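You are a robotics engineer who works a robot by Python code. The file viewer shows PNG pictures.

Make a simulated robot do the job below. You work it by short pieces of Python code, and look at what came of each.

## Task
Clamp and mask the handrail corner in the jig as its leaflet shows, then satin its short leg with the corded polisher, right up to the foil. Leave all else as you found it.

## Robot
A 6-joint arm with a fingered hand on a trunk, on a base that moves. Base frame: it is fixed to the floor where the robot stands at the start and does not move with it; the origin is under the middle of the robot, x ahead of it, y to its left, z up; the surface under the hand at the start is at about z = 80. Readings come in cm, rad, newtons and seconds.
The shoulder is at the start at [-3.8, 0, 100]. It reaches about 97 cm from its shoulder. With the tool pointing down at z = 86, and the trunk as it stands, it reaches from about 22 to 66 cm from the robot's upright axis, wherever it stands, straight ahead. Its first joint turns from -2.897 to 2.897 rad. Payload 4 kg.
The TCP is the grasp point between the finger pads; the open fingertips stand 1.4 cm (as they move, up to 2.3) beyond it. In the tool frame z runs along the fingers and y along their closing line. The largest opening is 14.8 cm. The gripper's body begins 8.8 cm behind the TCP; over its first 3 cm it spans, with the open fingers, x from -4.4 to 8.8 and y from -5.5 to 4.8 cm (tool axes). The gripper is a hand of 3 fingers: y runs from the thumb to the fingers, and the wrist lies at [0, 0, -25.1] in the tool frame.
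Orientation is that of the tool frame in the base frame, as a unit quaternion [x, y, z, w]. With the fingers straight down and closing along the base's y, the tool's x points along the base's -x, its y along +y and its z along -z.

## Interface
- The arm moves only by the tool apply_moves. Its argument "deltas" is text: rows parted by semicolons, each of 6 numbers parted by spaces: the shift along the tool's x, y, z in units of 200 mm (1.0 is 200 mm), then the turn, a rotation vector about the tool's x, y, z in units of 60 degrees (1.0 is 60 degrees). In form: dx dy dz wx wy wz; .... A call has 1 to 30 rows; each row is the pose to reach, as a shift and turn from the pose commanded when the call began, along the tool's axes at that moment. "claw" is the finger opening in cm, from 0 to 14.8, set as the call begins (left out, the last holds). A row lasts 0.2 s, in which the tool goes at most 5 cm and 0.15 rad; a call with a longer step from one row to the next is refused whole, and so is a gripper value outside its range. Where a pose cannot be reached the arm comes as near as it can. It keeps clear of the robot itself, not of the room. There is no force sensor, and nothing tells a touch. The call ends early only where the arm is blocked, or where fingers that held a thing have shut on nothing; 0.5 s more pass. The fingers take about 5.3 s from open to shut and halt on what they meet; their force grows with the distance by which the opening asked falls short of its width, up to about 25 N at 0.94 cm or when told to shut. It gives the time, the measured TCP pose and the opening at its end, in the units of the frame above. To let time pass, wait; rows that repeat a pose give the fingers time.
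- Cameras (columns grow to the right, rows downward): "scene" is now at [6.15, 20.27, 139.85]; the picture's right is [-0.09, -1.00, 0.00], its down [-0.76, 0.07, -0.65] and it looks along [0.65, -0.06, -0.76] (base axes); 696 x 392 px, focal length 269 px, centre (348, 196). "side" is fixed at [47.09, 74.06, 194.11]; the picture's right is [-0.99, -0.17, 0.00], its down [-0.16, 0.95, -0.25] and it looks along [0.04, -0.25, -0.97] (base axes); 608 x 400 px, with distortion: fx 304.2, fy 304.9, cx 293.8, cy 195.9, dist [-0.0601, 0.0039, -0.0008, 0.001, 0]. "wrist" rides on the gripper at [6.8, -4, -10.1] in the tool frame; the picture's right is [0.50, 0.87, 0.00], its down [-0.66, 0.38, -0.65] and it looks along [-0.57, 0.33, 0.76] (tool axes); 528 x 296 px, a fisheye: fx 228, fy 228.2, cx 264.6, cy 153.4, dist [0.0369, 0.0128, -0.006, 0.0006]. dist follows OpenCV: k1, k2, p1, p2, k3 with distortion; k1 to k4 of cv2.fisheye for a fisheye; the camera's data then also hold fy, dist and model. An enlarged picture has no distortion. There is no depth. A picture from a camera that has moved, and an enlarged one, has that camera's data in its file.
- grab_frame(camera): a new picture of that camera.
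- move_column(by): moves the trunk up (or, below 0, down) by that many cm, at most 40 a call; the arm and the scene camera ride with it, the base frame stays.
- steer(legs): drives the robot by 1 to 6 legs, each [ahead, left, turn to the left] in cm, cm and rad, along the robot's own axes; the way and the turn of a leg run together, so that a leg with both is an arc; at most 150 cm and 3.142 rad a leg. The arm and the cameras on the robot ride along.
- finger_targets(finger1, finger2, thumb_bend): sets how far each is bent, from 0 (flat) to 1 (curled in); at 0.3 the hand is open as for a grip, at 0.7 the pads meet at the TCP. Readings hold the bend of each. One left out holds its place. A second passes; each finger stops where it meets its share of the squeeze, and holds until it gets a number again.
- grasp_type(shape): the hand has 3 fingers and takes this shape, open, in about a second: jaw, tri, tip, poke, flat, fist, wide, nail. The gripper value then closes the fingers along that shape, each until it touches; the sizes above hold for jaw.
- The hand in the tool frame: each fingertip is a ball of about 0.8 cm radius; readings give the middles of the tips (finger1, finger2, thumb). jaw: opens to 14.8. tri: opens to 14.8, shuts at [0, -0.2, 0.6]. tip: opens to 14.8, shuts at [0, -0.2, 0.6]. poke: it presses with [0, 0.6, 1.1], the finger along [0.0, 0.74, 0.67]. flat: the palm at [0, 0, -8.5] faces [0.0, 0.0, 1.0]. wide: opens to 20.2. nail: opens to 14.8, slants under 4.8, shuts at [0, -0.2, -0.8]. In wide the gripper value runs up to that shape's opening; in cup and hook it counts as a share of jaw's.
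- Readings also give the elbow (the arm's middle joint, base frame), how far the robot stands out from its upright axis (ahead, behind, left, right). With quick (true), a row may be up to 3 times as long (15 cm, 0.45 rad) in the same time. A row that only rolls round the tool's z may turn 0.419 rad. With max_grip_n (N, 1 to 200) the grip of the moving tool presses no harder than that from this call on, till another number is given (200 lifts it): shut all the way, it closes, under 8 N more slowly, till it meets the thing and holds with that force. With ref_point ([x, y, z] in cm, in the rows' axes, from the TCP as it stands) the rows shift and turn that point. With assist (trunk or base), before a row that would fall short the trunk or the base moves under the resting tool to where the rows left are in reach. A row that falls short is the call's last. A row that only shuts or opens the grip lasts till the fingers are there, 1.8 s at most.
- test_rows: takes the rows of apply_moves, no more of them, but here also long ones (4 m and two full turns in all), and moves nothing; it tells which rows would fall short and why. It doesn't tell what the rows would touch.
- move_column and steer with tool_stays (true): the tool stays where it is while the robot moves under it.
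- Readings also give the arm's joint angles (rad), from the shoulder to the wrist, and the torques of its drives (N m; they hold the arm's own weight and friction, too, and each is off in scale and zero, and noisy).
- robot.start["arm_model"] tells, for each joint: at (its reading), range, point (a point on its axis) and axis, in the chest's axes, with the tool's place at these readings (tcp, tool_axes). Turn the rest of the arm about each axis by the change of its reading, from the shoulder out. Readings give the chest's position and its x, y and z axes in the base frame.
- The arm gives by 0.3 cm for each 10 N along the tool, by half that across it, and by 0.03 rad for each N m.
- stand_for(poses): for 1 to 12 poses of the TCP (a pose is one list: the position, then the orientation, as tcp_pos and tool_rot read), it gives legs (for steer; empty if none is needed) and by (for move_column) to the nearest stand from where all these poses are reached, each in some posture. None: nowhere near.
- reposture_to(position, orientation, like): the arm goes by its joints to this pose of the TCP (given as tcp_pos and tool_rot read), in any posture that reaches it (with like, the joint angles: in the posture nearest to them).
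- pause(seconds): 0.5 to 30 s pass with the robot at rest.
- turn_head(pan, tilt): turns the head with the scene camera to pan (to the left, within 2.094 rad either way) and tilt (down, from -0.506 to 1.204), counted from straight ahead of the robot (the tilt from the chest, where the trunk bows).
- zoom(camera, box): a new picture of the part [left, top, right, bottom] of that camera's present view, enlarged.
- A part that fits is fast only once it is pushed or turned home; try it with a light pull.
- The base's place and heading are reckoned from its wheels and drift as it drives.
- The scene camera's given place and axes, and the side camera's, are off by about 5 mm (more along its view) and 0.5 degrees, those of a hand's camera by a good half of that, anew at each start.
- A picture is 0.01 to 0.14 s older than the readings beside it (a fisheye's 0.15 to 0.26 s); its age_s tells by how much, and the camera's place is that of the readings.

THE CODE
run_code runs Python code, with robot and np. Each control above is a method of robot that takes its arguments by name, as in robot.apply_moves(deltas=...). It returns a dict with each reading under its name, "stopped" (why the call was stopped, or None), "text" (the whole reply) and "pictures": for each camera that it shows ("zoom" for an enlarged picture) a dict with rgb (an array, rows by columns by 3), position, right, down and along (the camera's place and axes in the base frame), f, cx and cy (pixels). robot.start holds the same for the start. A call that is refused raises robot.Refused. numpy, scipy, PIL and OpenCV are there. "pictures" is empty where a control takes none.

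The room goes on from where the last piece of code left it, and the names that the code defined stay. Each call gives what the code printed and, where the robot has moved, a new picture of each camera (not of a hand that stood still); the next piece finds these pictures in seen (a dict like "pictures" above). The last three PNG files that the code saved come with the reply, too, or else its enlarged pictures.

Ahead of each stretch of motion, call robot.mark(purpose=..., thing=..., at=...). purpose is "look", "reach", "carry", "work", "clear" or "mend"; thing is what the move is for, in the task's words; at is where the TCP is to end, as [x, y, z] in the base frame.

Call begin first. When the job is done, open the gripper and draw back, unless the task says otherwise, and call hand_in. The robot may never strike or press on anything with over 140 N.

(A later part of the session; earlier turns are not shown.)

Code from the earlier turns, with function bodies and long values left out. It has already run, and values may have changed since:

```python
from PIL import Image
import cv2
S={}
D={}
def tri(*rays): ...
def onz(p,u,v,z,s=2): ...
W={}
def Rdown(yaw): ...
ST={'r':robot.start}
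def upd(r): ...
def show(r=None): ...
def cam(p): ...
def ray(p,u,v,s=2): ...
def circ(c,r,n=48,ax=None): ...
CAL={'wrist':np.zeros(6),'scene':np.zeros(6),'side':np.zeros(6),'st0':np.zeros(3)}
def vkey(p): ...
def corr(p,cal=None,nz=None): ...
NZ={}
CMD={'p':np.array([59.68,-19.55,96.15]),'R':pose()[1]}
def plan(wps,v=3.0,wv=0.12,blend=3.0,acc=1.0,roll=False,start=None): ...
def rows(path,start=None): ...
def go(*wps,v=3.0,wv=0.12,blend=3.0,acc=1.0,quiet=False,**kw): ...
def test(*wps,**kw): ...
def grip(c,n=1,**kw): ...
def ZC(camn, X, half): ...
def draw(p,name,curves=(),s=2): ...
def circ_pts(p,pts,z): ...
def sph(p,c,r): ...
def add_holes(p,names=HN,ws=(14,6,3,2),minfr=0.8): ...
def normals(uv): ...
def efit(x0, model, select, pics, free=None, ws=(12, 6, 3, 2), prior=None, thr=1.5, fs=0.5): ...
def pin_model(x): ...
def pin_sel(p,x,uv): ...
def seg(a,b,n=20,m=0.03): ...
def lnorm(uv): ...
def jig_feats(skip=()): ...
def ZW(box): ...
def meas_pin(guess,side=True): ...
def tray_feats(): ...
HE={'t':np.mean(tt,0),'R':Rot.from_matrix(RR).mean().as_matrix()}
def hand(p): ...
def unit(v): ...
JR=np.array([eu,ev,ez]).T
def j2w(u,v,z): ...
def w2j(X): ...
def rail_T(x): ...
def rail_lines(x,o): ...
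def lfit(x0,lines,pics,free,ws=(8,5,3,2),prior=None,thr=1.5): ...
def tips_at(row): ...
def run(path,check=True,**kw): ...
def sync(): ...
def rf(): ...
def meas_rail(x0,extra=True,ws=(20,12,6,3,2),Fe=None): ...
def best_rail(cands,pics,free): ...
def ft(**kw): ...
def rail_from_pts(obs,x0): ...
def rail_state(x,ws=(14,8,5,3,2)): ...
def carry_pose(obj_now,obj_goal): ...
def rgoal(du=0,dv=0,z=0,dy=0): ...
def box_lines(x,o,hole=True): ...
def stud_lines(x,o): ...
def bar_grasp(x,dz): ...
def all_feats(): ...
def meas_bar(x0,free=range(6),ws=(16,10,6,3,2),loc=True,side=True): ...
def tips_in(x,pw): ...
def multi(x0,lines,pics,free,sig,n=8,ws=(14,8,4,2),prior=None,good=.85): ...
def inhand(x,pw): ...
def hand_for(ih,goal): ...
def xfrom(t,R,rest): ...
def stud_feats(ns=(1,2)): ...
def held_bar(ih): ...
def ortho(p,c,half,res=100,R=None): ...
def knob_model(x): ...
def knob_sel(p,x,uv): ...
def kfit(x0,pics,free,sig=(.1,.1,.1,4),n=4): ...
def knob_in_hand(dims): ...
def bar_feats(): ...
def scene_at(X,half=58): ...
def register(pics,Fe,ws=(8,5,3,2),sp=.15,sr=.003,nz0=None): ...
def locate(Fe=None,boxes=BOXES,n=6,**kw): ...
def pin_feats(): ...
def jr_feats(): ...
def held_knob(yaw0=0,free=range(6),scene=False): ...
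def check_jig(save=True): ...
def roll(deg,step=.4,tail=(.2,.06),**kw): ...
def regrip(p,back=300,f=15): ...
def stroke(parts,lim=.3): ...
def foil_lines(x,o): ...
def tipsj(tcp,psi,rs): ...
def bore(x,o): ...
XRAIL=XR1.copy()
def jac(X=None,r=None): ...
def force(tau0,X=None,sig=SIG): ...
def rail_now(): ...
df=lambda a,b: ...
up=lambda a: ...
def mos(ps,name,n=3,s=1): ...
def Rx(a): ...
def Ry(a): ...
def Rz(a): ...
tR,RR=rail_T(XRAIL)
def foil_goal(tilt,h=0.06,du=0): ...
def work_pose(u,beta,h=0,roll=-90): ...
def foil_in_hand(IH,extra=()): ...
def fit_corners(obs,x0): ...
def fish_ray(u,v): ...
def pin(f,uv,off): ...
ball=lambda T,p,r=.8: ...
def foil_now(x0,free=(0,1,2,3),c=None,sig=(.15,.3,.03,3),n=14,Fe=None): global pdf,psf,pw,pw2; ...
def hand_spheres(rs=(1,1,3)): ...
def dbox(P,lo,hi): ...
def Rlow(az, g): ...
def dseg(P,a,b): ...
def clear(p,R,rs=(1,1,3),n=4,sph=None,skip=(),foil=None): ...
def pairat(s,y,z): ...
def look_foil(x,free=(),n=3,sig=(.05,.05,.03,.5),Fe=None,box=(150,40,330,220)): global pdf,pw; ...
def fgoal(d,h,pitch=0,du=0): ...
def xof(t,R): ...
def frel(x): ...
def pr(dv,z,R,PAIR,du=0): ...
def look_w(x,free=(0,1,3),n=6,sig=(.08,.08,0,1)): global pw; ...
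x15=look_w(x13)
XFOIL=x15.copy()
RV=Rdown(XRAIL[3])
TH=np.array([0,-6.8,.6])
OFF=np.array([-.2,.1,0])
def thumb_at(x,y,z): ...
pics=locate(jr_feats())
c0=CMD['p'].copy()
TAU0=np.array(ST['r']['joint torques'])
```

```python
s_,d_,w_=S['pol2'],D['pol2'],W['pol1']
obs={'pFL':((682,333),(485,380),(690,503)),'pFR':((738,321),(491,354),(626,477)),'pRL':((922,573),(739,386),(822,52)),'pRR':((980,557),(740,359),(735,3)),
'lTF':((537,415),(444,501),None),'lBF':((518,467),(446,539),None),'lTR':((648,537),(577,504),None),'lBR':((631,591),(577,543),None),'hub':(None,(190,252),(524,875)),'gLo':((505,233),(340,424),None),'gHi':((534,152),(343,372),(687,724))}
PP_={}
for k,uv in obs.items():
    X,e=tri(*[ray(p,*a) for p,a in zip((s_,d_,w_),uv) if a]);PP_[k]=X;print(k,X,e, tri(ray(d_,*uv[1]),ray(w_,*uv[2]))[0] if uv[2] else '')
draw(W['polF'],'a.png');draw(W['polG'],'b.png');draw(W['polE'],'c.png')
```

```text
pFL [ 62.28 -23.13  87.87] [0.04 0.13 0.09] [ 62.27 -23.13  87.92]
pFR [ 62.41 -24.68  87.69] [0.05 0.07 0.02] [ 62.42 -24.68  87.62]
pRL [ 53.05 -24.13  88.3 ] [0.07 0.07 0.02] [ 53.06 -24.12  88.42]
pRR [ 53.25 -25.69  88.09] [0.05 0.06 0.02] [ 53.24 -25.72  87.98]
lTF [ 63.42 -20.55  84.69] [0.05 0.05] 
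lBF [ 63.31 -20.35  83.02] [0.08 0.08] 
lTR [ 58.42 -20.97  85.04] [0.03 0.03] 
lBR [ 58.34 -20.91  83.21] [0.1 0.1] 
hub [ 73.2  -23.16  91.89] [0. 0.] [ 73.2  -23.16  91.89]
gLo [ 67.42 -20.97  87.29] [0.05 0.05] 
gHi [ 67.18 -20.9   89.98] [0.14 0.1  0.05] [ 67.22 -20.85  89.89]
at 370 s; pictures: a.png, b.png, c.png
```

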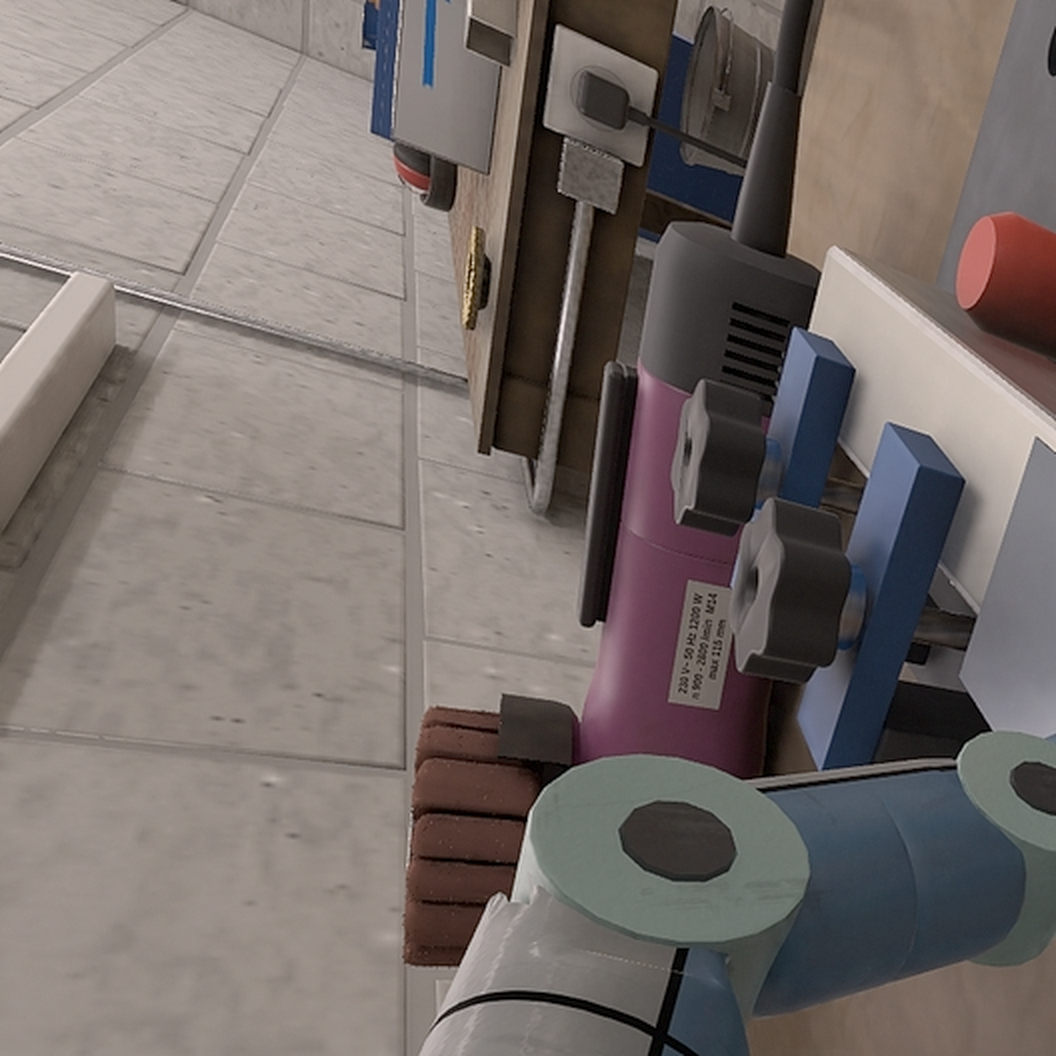

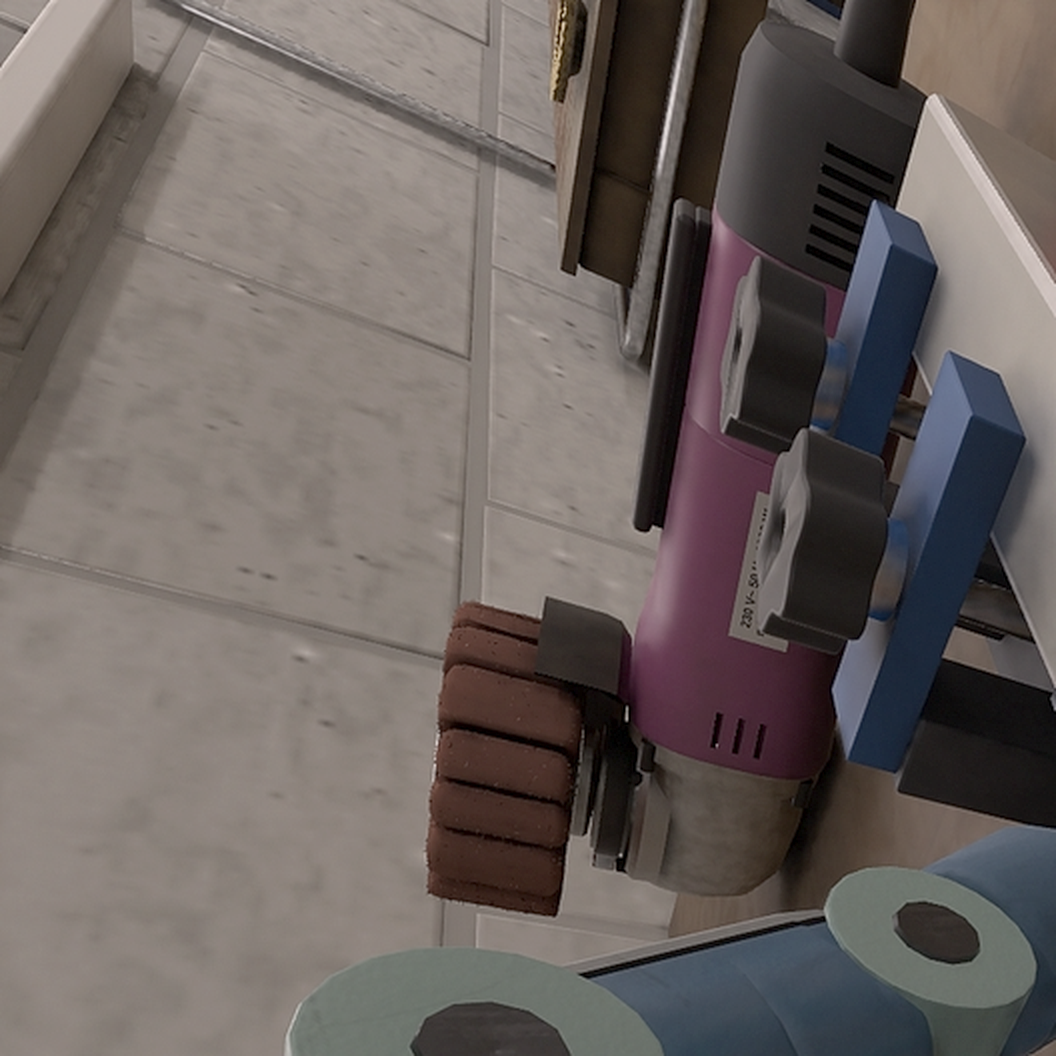

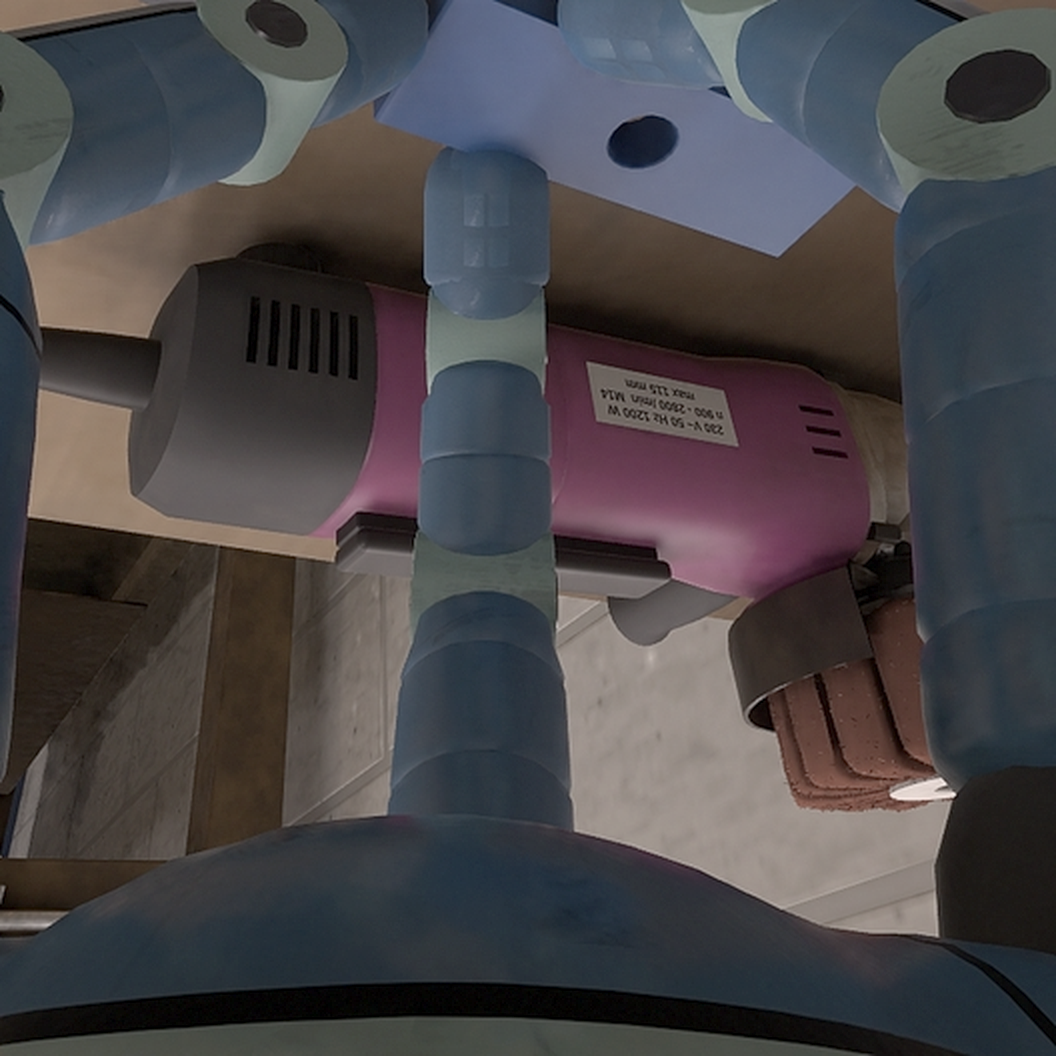

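```python
def pol_T(x): return np.array(x[:3]),Rz(x[3])@Ry(x[4])@Rx(x[5])
# x: pose(6), hw,hh,nexp, wheelR,s0,s1, hubR, paddle top, a0,a1, half w, guardR, guard s1
def sup(hw,hh,n,N=180):
    t=np.linspace(0,2*np.pi,N,endpoint=False);return np.c_[hw*np.sign(np.cos(t))*abs(np.cos(t))**(2/n),hh*np.sign(np.sin(t))*abs(np.sin(t))**(2/n)]
def sil2(P,o):
    d=P-o;c=P.mean(0)-o;a=np.arctan2(c[0]*d[:,1]-c[1]*d[:,0],d@c);return P[a.argmax()],P[a.argmin()]
def pol_lines(x,o,parts='bwhp'):
    t,R=pol_T(x);hw,hh,n,wr,s0,s1,hr,pt,a0,a1,pw_,gr,gs=x[6:19];oc=R.T@(o-t);L=[]
    if 'b' in parts:
        for q in sil2(sup(hw,hh,n,720),oc[1:]): L.append(seg(np.r_[-9.5,q],np.r_[-23.5,q],50))
    if 'w' in parts:
        for q in sil2(sup(wr,wr,2,720),oc[:2]): L.append(seg(np.r_[q,s0+.3],np.r_[q,s1-.3],20))
        az=np.arctan2(oc[1],oc[0]);th=np.linspace(-1.3,1.3,40)
        for s,out in ((s1,oc[2]>s1),(s0,oc[2]<s0)):
            a=az+th+(np.pi if out else 0);sg=1 if s==s1 else -1;L.append(np.c_[(wr-.1)*np.cos(a),(wr-.1)*np.sin(a),np.full(40,s-.1*sg)])
    if 'h' in parts:
        a=np.linspace(0,6.2,40);L.append(np.c_[hr*np.cos(a),hr*np.sin(a),np.full(40,s1+.05)] if oc[2]>s1+2 else np.full((40,3),-1e3)+oc)
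    if 'p' in parts:
        for q in sil2(np.array([[pw_,pt],[-pw_,pt],[pw_,pt-.45],[-pw_,pt-.45]]),oc[1:]): L.append(seg(np.r_[a0-.3,q],np.r_[a1+.3,q],40))
        for a in (a0,a1): L.append(seg(np.array([a,-pw_+.2,pt-.15]),np.array([a,pw_-.2,pt-.15]),12))
    return [t+X@R.T for X in L]
XP=np.array([72.8,-22.65,83.4,6.2,2.8,3.5, 3.25,3.3,2.6, 5.0,4.45,8.45, 2.3, 4.0,-10.6,-20.0,.85, 5.7,6.3])
PV=[D['pol2'],S['pol2'],W['pol1'],W['polG'],W['polF'],W['polE']]
for p in PV:
    if 'C' not in p: print('noC');p['C']=corr(p,CAL,NZ.get(vkey(p)))
x0=XP.copy()
XP,q=lfit(x0,pol_lines,PV,range(17),ws=(10,7,4,3,2),prior=lambda z:(z-x0)[:17]/np.array([1,1,1,2,2,4,.3,.3,.5,.3,.3,.3,.2,.3,.4,.4,.1]));print(XP,q)
def panel(ps,fn,name,n=3):
    ims=[]
    for p in ps:
        draw(p,'tmp_.jpg',fn(p));im=np.array(Image.open('tmp_.jpg'));ims.append(cv2.resize(im,(int(700*im.shape[1]/im.shape[0]),700),interpolation=cv2.INTER_AREA))
    rws=[np.hstack(ims[i:i+n]) for i in range(0,len(ims),n)];w=max(r.shape[1] for r in rws)
    Image.fromarray(np.vstack([np.pad(r,((0,0),(0,w-r.shape[1]),(0,0))) for r in rws])).save(name)
panel([PV[0],PV[2],PV[1],PV[3]],lambda p:pol_lines(XP,cam(p)[0]),'a.png',2);panel(PV[4:],lambda p:pol_lines(XP,cam(p)[0]),'b.png',2)
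```

```text
[ 72.71 -22.54  83.4    6.11   2.54   3.68   3.09   3.78   2.02   5.27   4.74   8.64   2.39   4.17 -10.6  -20.     0.63   5.7    6.3 ] (1592, 0.49)
at 370 s; pictures: a.png, b.png
```

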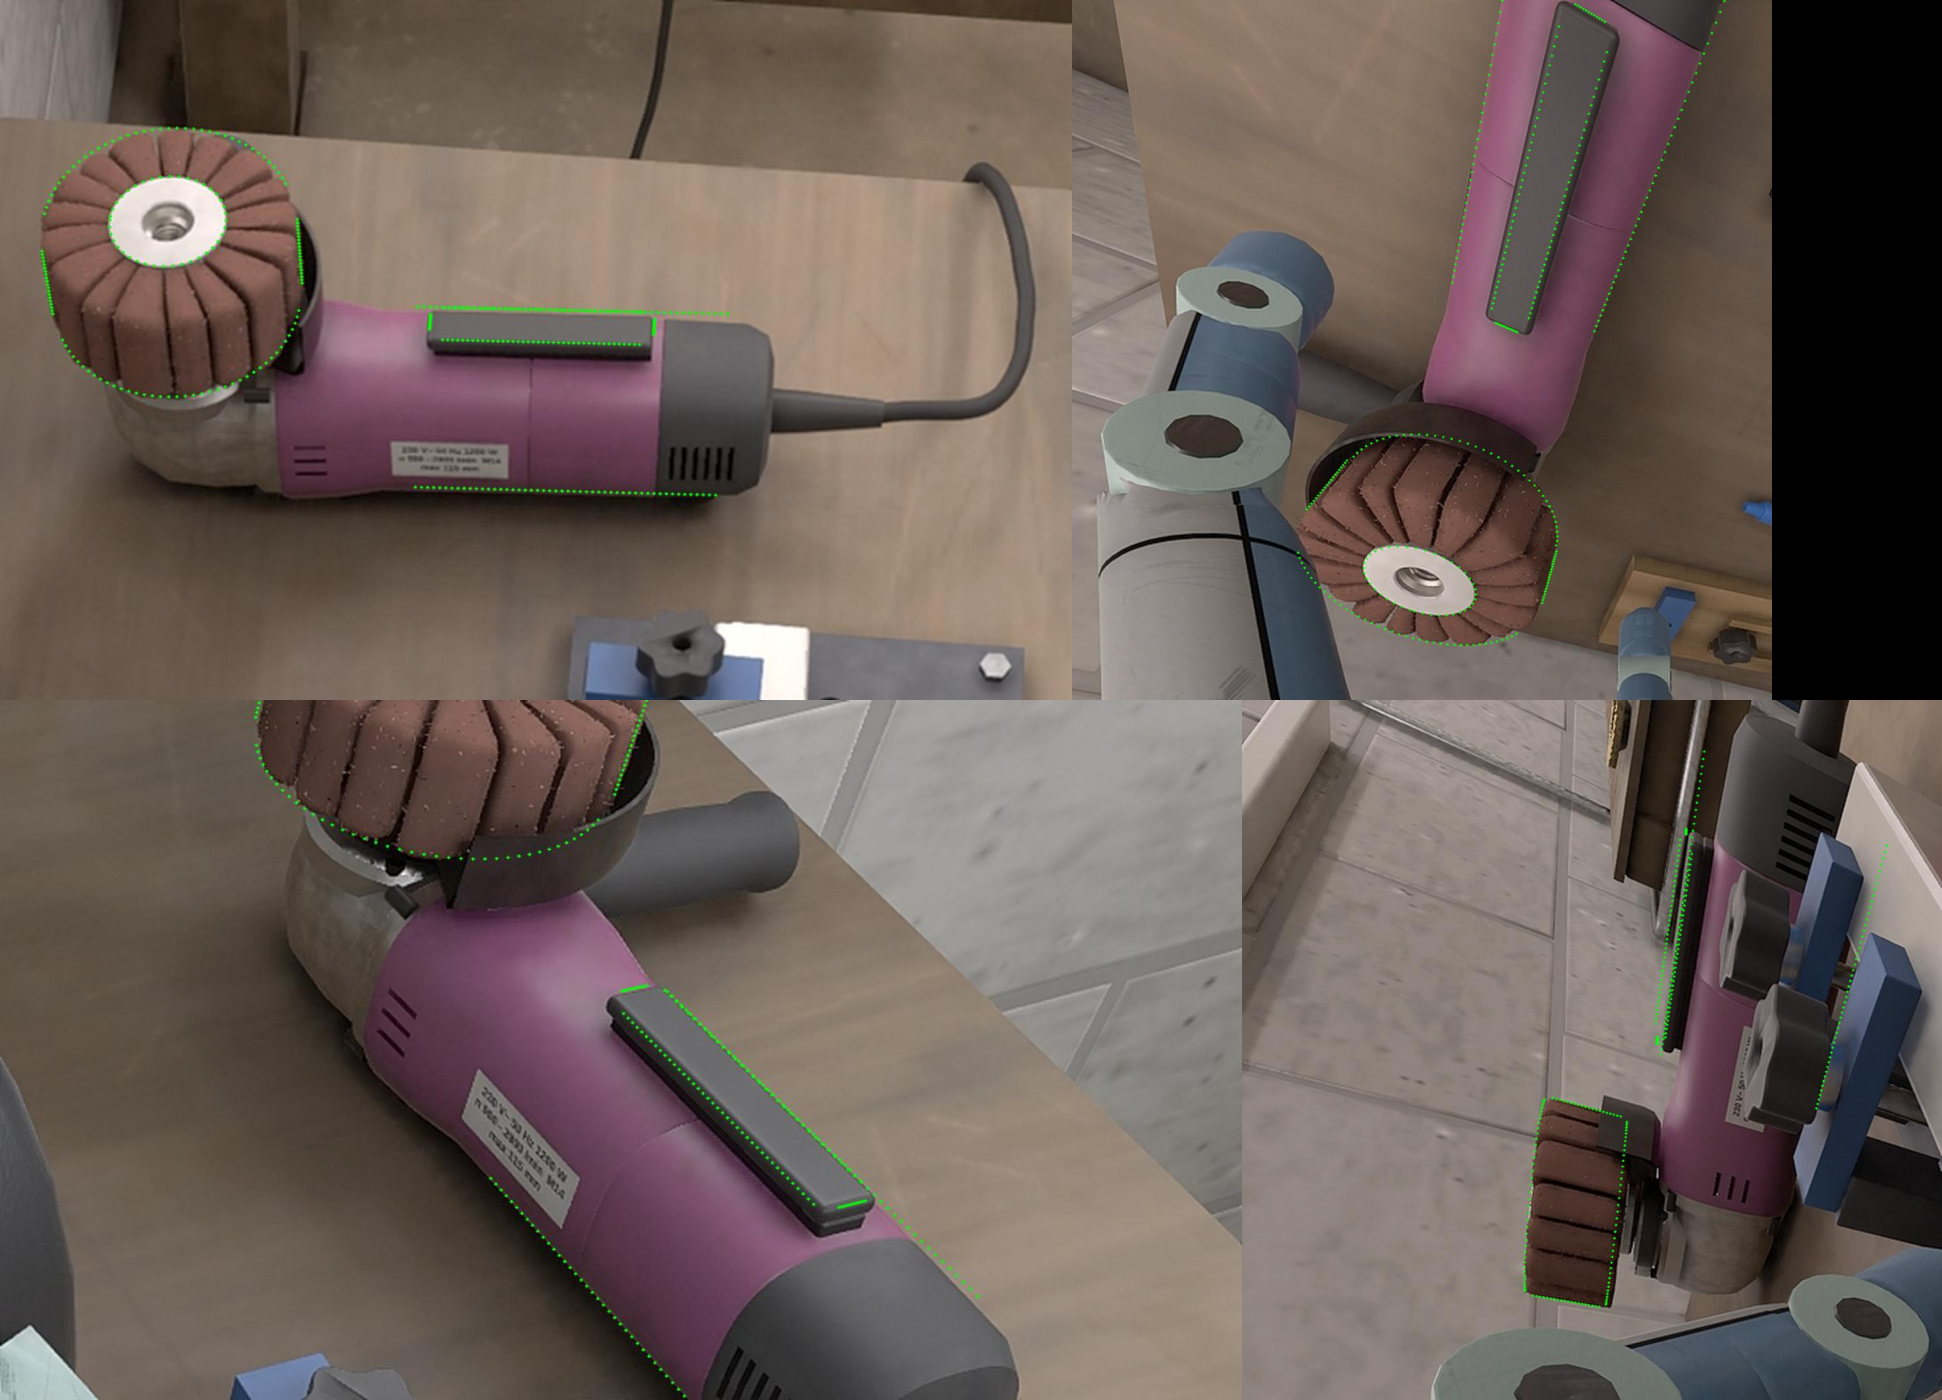

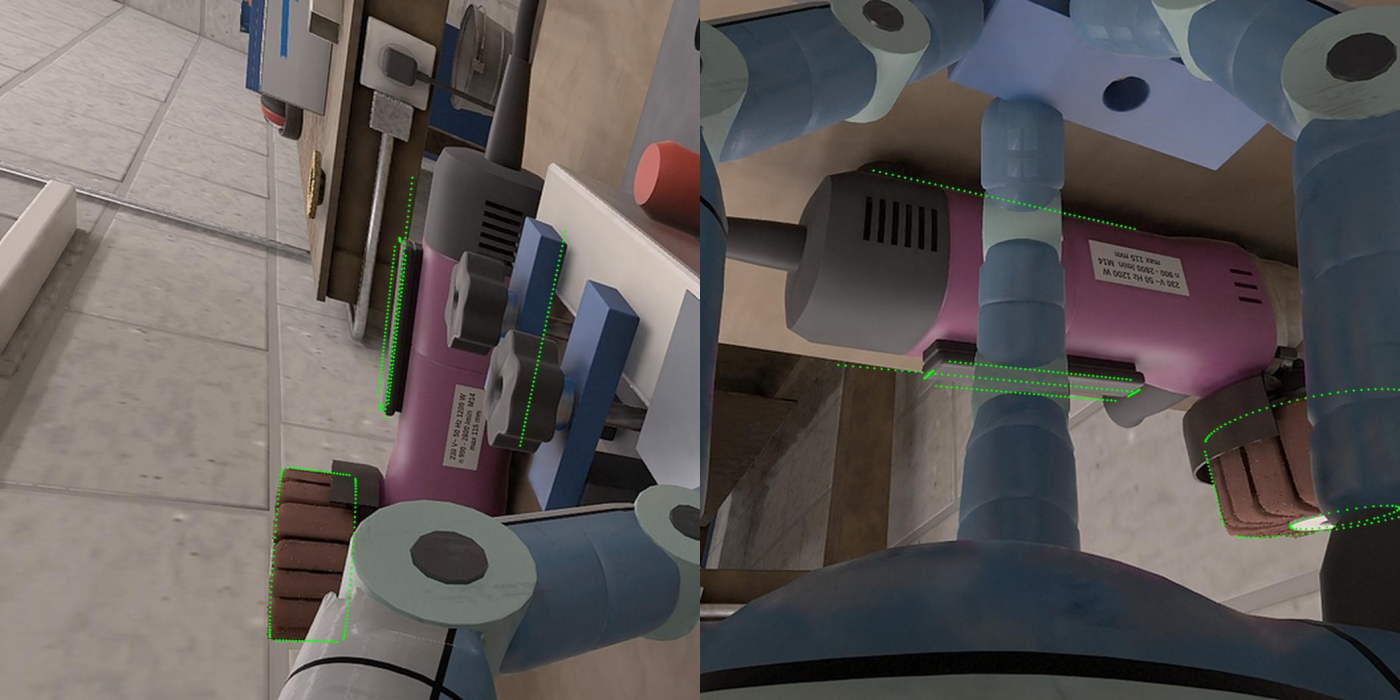

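```python
x0=XP.copy();x0[6:9]=[3.1,3.1,2.7];x0[13]=4.0;x0[16]=.85;x0[10]=4.62
XP,q=lfit(x0,pol_lines,PV,[0,1,2,3,4,5,6,7,8,9,11,12,13],ws=(5,4,3,2),prior=lambda z:(z-x0)[:17]/np.array([1,1,1,2,2,4,.1,.03,.2,.3,.3,.3,.2,.1,.4,.4,.1]));print(XP,q)
tP,RPo=pol_T(XP);LM={k:RPo.T@(X-tP) for k,X in PP_.items()};print(LM)
panel([PV[0],PV[2],PV[1],PV[3]],lambda p:pol_lines(XP,cam(p)[0]),'a.png',2)
print('sleeve',(tri(ray(D['pol2'],1002,468),ray(W['polF'],787,92))[0]-tP)@RPo,'rear',(tri(ray(D['pol2'],874,466),ray(W['polF'],757,250))[0]-tP)@RPo)
print('handle end',(onz(S['pol2'],870,158,82.2)-tP)@RPo,(onz(D['pol2'],262,185,82.2)-tP)@RPo)
print(robot.start['text'][:3000])
```

```text
[ 72.73 -22.5   83.29   6.14   2.48   4.36   3.04   3.01   3.2    5.26   4.62   8.74   2.39   4.06 -10.6  -20.     0.85   5.7    6.3 ] (1659, 0.54)
{'pFL': array([-10.65,   0.8 ,   4.07]), 'pFR': array([-10.68,  -0.76,   4.02]), 'pRL': array([-19.94,   0.79,   4.11]), 'pRR': array([-19.9 ,  -0.79,   4.02]), 'lTF': array([-9.1 ,  3.  ,  0.78]), 'lBF': array([-9.12,  3.09, -0.9 ]), 'lTR': array([-14.13,   3.13,   0.91]), 'lBR': array([-14.12,   3.06,  -0.92]), 'hub': array([ 0.02, -0.06,  8.64]), 'gLo': array([-5.29,  2.37,  3.61]), 'gHi': array([-5.64,  2.67,  6.27])}
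sleeve [-29.99  -0.11  -0.09] rear [-25.16   0.1    0.04]
handle end [ -0.85 -13.83  -0.07] [ -0.65 -13.54  -0.09]
time_s: 0.0
tcp_pos: [43.62, -16.66, 96.09]
tool_rot: [0.0, 1.0, 0.0, 0.0]
gripper_width: 14.81
shape: jaw
bend: [0.3, 0.3, 0.3]
fingertips: [[7.15, 4.12, 0.61], [-7.01, 4.13, 0.56], [-0.01, -8.22, 0.64]]
joint angles: [0.377, 0.201, 0.0, 1.651, 0.08, 1.108, -1.977]
joint torques: [2.27, -16.62, -0.48, -7.0, 0.03, 0.01, 0.08]
elbow: [13.33, -4.03, 133.26]
trunk travel left (down, up): [-14.9, 16.7]
robot x, y, heading: [-0.01, -0.05, 0.003]
stands out: [51.8, 31.6, 34.1, 26.0]
chest position: [-6.7, -0.05, 100.52]
chest axes: [[0.9806, 0.0, -0.1962], [0.0, 1.0, 0.0], [0.1962, 0.0, 0.9806]]
head pan, tilt: [-0.093, 0.862]
at 370 s; pictures: a.png
```

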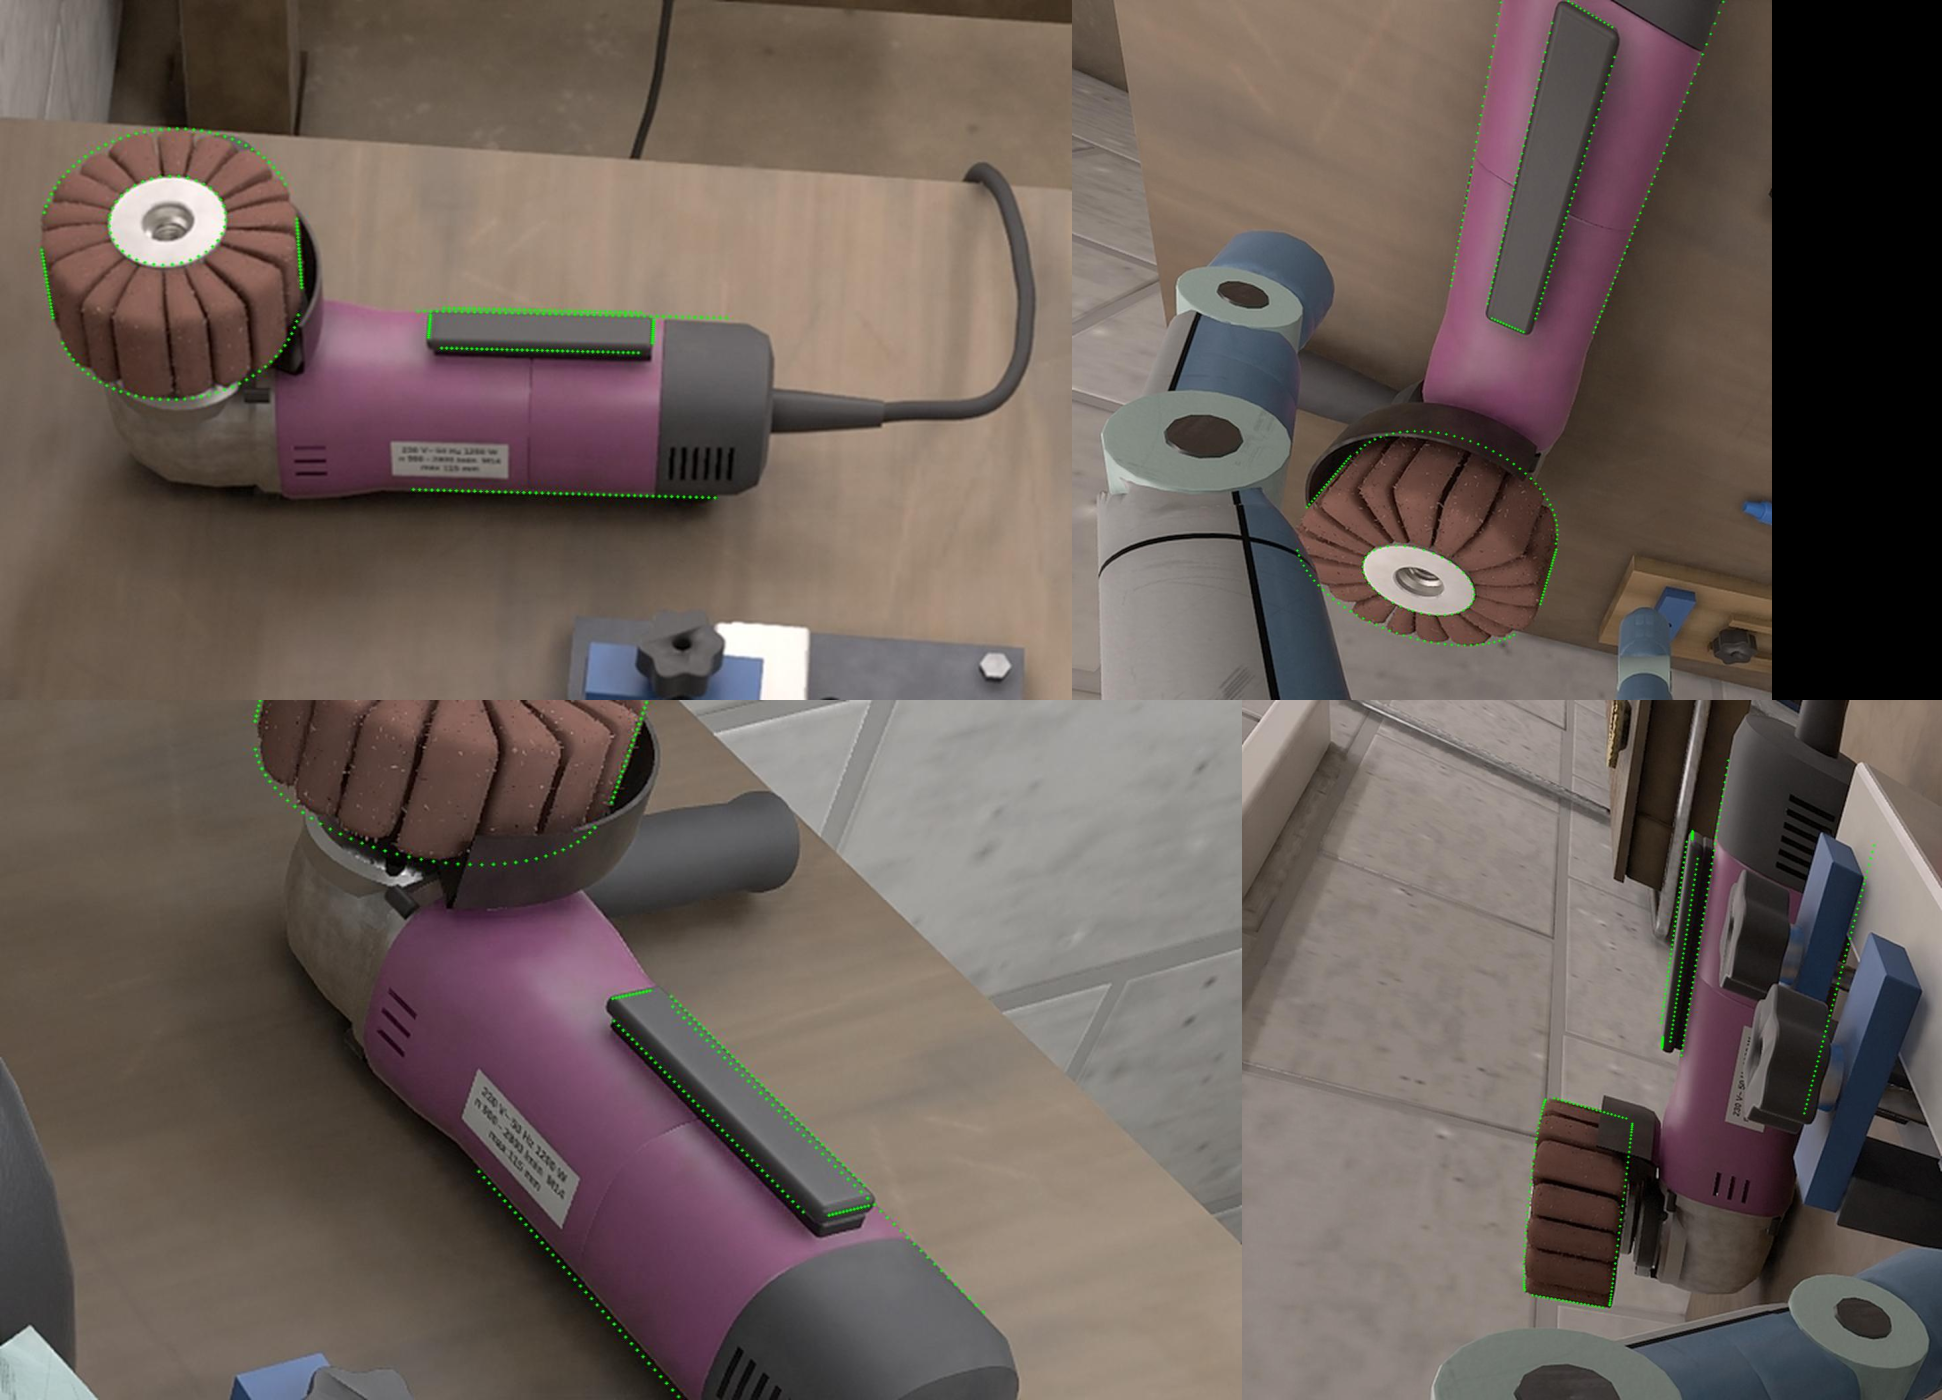

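```python
XP0=XP.copy();tP,RPo=pol_T(XP);OFF=np.array([-.25,.1,-.05])
RG=Rz(XP[3])@Ry(XP[4])@Rdown(0);A0=-11.3;BC=tP+RPo@[A0,0,0];en=Rz(XP[3])@[0,1,0]
def gpose(yc,zc): return BC-RG@np.array([0,yc,zc])-OFF
robot.mark(purpose='reach',thing='corded polisher',at=gpose(-1,-3).tolist())
c0=CMD['p'].copy()
go((c0+RR@[-.7,0,0],None),(c0+RR@[-.7,0,2.5],None),(c0+RR@[1,-1,7],None),v=1.5,acc=.6,blend=.6)
upd(robot.grasp_type(shape='nail'));show();G={14.8:robot.grab_frame(camera='wrist')['pictures']['wrist']}
go((np.array([52,-10,97.]),RG),(gpose(-1.5,12),RG),(gpose(-1.5,7),RG),v=3,acc=.8,claw=10.8)
G[10.8]=robot.grab_frame(camera='wrist')['pictures']['wrist']
def pol_feats(x=None): return [('l',L,0) for L in pol_lines(XP if x is None else x,CMD['p']+CMD['R']@HE['t'],'bhp')]
pics=locate(jr_feats()+pol_feats());print('hand-cmd',hand(pics[0])[0]-CMD['p'])
def tips_pol(x,p): t,R=pol_T(x);th,Rh=hand(p);print('tips in polisher',((th+np.array(ST['r']['fingertips'])@Rh.T-t)@R).round(2).tolist(),'palm',((th+Rh@[0,0,-8.5]-t)@R).round(2),'tip z',(th+np.array(ST['r']['fingertips'])@Rh.T)[:,2].round(2))
tips_pol(XP,pics[0]);draw(ZC('side',BC+[0,0,5],45),'a.png')
```

```text
t 371.8 tcp [42.4   9.97 92.87] yaw 6.19 zax [0.0002, -0.004, -1.0] w 11.97 stopped None
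  q [-0.279, 0.045, 0.0, 1.974, -0.072, 0.934, -1.363] tau [0.46, -12.63, -0.36, -6.55, 0.06, -0.01, 0.06] 
  bend [0.38, 0.38, 0.38] tips [[5.87, 3.39, 0.62], [-5.94, 3.42, 0.62], [-0.05, -6.79, 0.61]] chest [-1.65, -0.51, 100.61]
  meas-cmd [ 0.08 -0.05 -0.03] [-0.004, -0.0002, -0.0014]
t 372.7 tcp [42.39  9.97 92.85] yaw 6.19 zax [0.0002, -0.004, -1.0] w 14.68 stopped None
  q [-0.279, 0.045, 0.0, 1.974, -0.072, 0.934, -1.361] tau [-0.11, -13.2, -0.4, -6.37, 0.02, 0.01, 0.1] 
  bend [0.3, 0.3, 0.31] tips [[7.11, 4.06, 0.64], [-7.08, 4.03, 0.59], [-0.01, -8.19, 0.65]] chest [-1.65, -0.51, 100.61]
t 376.8 tcp [ 61.94 -22.36  90.77] yaw 6.31 zax [-0.0438, -0.0044, -0.999] w 10.51 stopped None
  q [0.361, 0.689, 0.0, 0.962, 0.052, 1.346, -2.051] tau [2.51, -25.18, -0.43, -7.16, -0.02, -0.03, 0.14] 
  bend [0.41, 0.41, 0.42] tips [[5.26, 3.11, 0.54], [-5.39, 3.12, 0.63], [0.01, -6.21, 0.66]] chest [-1.64, -0.51, 100.61]
  meas-cmd [ 0.04 -0.08 -0.05] [0.0003, 0.0008, 0.0029]
locate [-0.0727, 0.2477, 0.1927, 0.0017, 0.0011, -0.0009] 897 0.64
hand-cmd [-0.19  0.1   0.07]
tips in polisher [[-16.52, 5.07, 6.23], [-5.87, 5.11, 6.13], [-11.23, -4.21, 6.79]] palm [-11.24   2.66  15.47] tip z [90.59 90.03 90.22]
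at 377 s; pictures: scene, wrist, side, a.png
```

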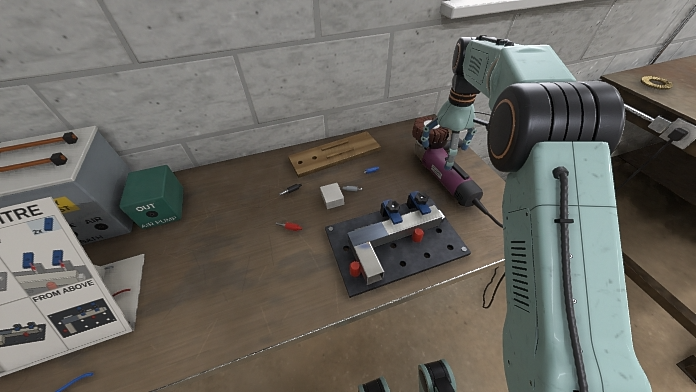

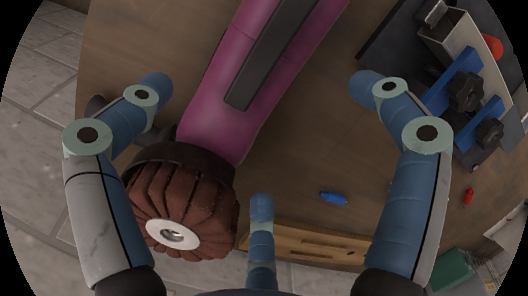

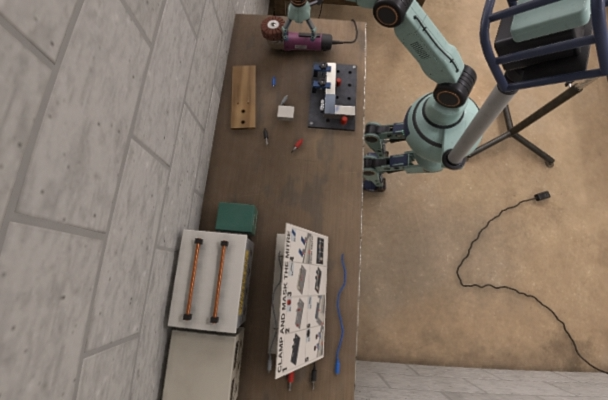

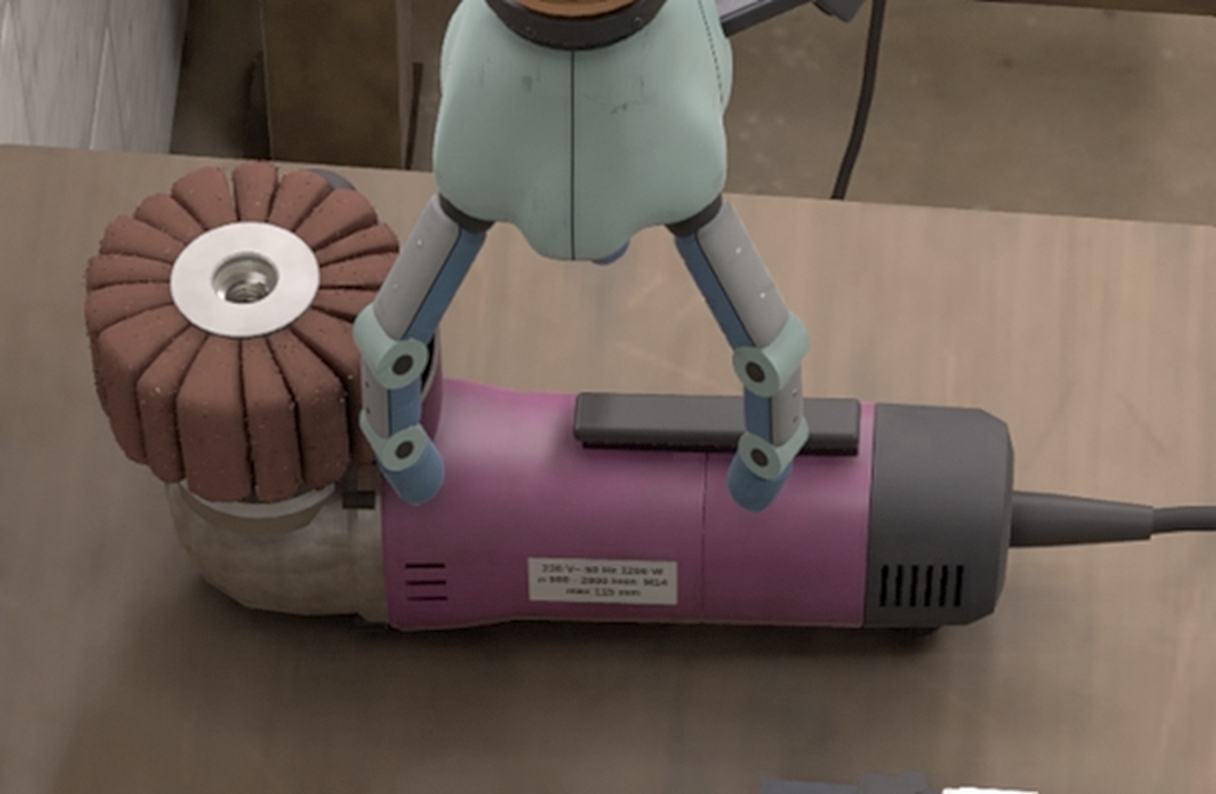

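```python
def pol_dist(P,n=3.0):
    a,y,s=P.T;Rb=np.interp(a,[-9.2,-6.8,-3.7,-3.5,3],[3.05,3.45,3.45,3.2,3.0]);ang=np.arctan2(s,y);rb=Rb/(abs(np.cos(ang))**n+abs(np.sin(ang))**n)**(1/n)
    d={'body':np.hypot(np.maximum(np.hypot(y,s)-rb,0),np.maximum(np.maximum(-25.1-a,a-3),0))+np.minimum(np.maximum(np.hypot(y,s)-rb,np.maximum(-25.1-a,a-3)),0)}
    d['paddle']=dbox(P,(-20,-.85,3),(-10.6,.85,4.06))
    rr=np.hypot(a,y);q=np.c_[rr-5.3,np.maximum(4.6-s,s-8.75)];d['wheel']=np.linalg.norm(np.maximum(q,0),axis=1)+np.minimum(q.max(1),0)
    th=np.radians(np.linspace(155,315,40));Gd=np.concatenate([np.c_[6.25*np.cos(th),6.25*np.sin(th),np.full(40,z)] for z in (3.8,4.6,5.4,6.3)]);d['guard']=np.linalg.norm(P[:,None]-Gd,axis=2).min(1)
    d['handle']=dseg(P,np.array([-.7,-3,0.]),np.array([-.7,-13.5,0.]))-1.6
    return d
def pclear(p,R,rs,x=None,n=3.0,k=6):
    t,Rp=pol_T(XP if x is None else x);nm,C,rr=hand_spheres(rs);rr=np.array([.87 if a[:2] in('f1','f2','th') else b for a,b in zip(nm,rr)]);P=(p+C@R.T-t)@Rp;o={}
    for key,d in pol_dist(P,n).items():
        for i,v in enumerate(d-rr):
            kk=(key,nm[i][:2]);o[kk]=min(o.get(kk,(99,)),(round(float(v),2),key,nm[i]))
    return sorted(o.values())[:k]
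for zc in (5,3,1,0,-1,-1.85): print(zc,pclear(gpose(-1.3,zc)+OFF,RG,[6.2]*3))
for r_,yc in ((5.2,-1.3),(5.2,-1.1),(4.7,-1.2),(4.3,-1.2),(4,-1.2)):
    print(r_,yc,pclear(gpose(yc,-1.95)+OFF,RG,[r_]*3));print('   round',pclear(gpose(yc,-1.95)+OFF,RG,[r_]*3,n=2,k=3))
```

```text
5 [(1.24, 'guard', 'f20'), (1.25, 'wheel', 'f20'), (1.49, 'body', 'f20'), (1.94, 'body', 'f10'), (2.29, 'body', 'th0'), (2.9, 'paddle', 'th0')]
3 [(0.47, 'body', 'f20'), (0.89, 'body', 'f10'), (1.21, 'wheel', 'f20'), (1.26, 'body', 'th0'), (1.47, 'guard', 'f20'), (2.97, 'paddle', 'f10')]
1 [(0.1, 'body', 'f20'), (0.5, 'body', 'f10'), (0.96, 'body', 'th0'), (1.24, 'wheel', 'f21'), (1.4, 'guard', 'f22'), (3.03, 'wheel', 'palm')]
0 [(0.05, 'body', 'f20'), (0.46, 'body', 'f10'), (1.01, 'body', 'th0'), (1.26, 'wheel', 'f21'), (1.31, 'guard', 'f22'), (2.57, 'wheel', 'palm')]
-1 [(0.14, 'body', 'f20'), (0.56, 'body', 'f10'), (1.13, 'body', 'th0'), (1.21, 'guard', 'f22'), (1.44, 'wheel', 'f21'), (2.29, 'wheel', 'palm')]
-1.85 [(0.31, 'body', 'f20'), (0.75, 'body', 'f10'), (1.14, 'guard', 'f22'), (1.21, 'body', 'th0'), (1.59, 'wheel', 'f22'), (1.96, 'guard', 'palm')]
5.2 -1.3 [(-0.1, 'body', 'f20'), (0.34, 'body', 'f10'), (0.37, 'body', 'th0'), (1.09, 'guard', 'f22'), (1.68, 'wheel', 'f22'), (1.9, 'guard', 'palm')]
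   round [(0.17, 'body', 'f20'), (0.42, 'body', 'th0'), (0.57, 'body', 'f10')]
5.2 -1.1 [(-0.29, 'body', 'f20'), (0.15, 'body', 'f10'), (0.57, 'body', 'th0'), (0.9, 'guard', 'f22'), (1.56, 'wheel', 'f22'), (1.84, 'guard', 'palm')]
   round [(-0.03, 'body', 'f20'), (0.37, 'body', 'f10'), (0.62, 'body', 'th0')]
4.7 -1.2 [(-0.39, 'body', 'f20'), (0.02, 'body', 'th0'), (0.03, 'body', 'f10'), (0.97, 'guard', 'f22'), (1.7, 'wheel', 'f22'), (1.87, 'guard', 'palm')]
   round [(-0.12, 'body', 'f20'), (0.1, 'body', 'th0'), (0.28, 'body', 'f10')]
4.3 -1.2 [(-0.52, 'body', 'f20'), (-0.33, 'body', 'th0'), (-0.14, 'body', 'f10'), (0.96, 'guard', 'f22'), (1.77, 'wheel', 'f22'), (1.87, 'guard', 'palm')]
   round [(-0.27, 'body', 'f20'), (-0.22, 'body', 'th0'), (0.13, 'body', 'f10')]
4 -1.2 [(-0.61, 'body', 'f20'), (-0.59, 'body', 'th0'), (-0.27, 'body', 'f10'), (0.96, 'guard', 'f22'), (1.82, 'wheel', 'f22'), (1.87, 'guard', 'palm')]
   round [(-0.45, 'body', 'th0'), (-0.36, 'body', 'f20'), (0.02, 'body', 'f10')]
at 377 s; pictures: none, as the robot has not moved
```

```python
robot.mark(purpose='look',thing='corded polisher',at=CMD['p'].tolist())
for c in (6.5,4.7,3.0):
    grip(c);G[c]=robot.grab_frame(camera='wrist')['pictures']['wrist']
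    if ST['r']['fingertips'][0][2]<-.4: break
Image.fromarray(np.vstack([cv2.resize(G[c]['rgb'][40:240,40:490],None,fx=3,fy=3,interpolation=cv2.INTER_CUBIC) for c in G if c<7])).save('a.png');draw(ZC('side',BC+[0,0,8],35),'b.png')
```

```text
t 378.3 tcp [ 61.86 -22.27  90.79] yaw 6.31 zax [-0.0417, -0.0063, -0.9991] w 6.57 stopped None
  q [0.361, 0.688, 0.0, 0.962, 0.052, 1.346, -2.049] tau [2.9, -24.59, -0.42, -7.32, -0.01, 0.03, 0.12] 
  bend [0.55, 0.55, 0.49] tips [[3.25, 1.85, 0.22], [-3.27, 1.86, 0.21], [0.02, -3.94, 0.28]] chest [-1.65, -0.51, 100.61]
t 379.6 tcp [ 61.86 -22.27  90.78] yaw 6.31 zax [-0.0417, -0.0063, -0.9991] w 4.78 stopped None
  q [0.361, 0.688, 0.0, 0.962, 0.052, 1.346, -2.049] tau [2.83, -24.57, -0.4, -7.24, 0.01, 0.04, 0.11] 
  bend [0.62, 0.62, 0.5] tips [[2.7, 1.5, -0.91], [-2.66, 1.5, -0.92], [0.03, -3.25, -0.69]] chest [-1.65, -0.51, 100.61]
at 380 s; pictures: scene, wrist, side, a.png, b.png
```

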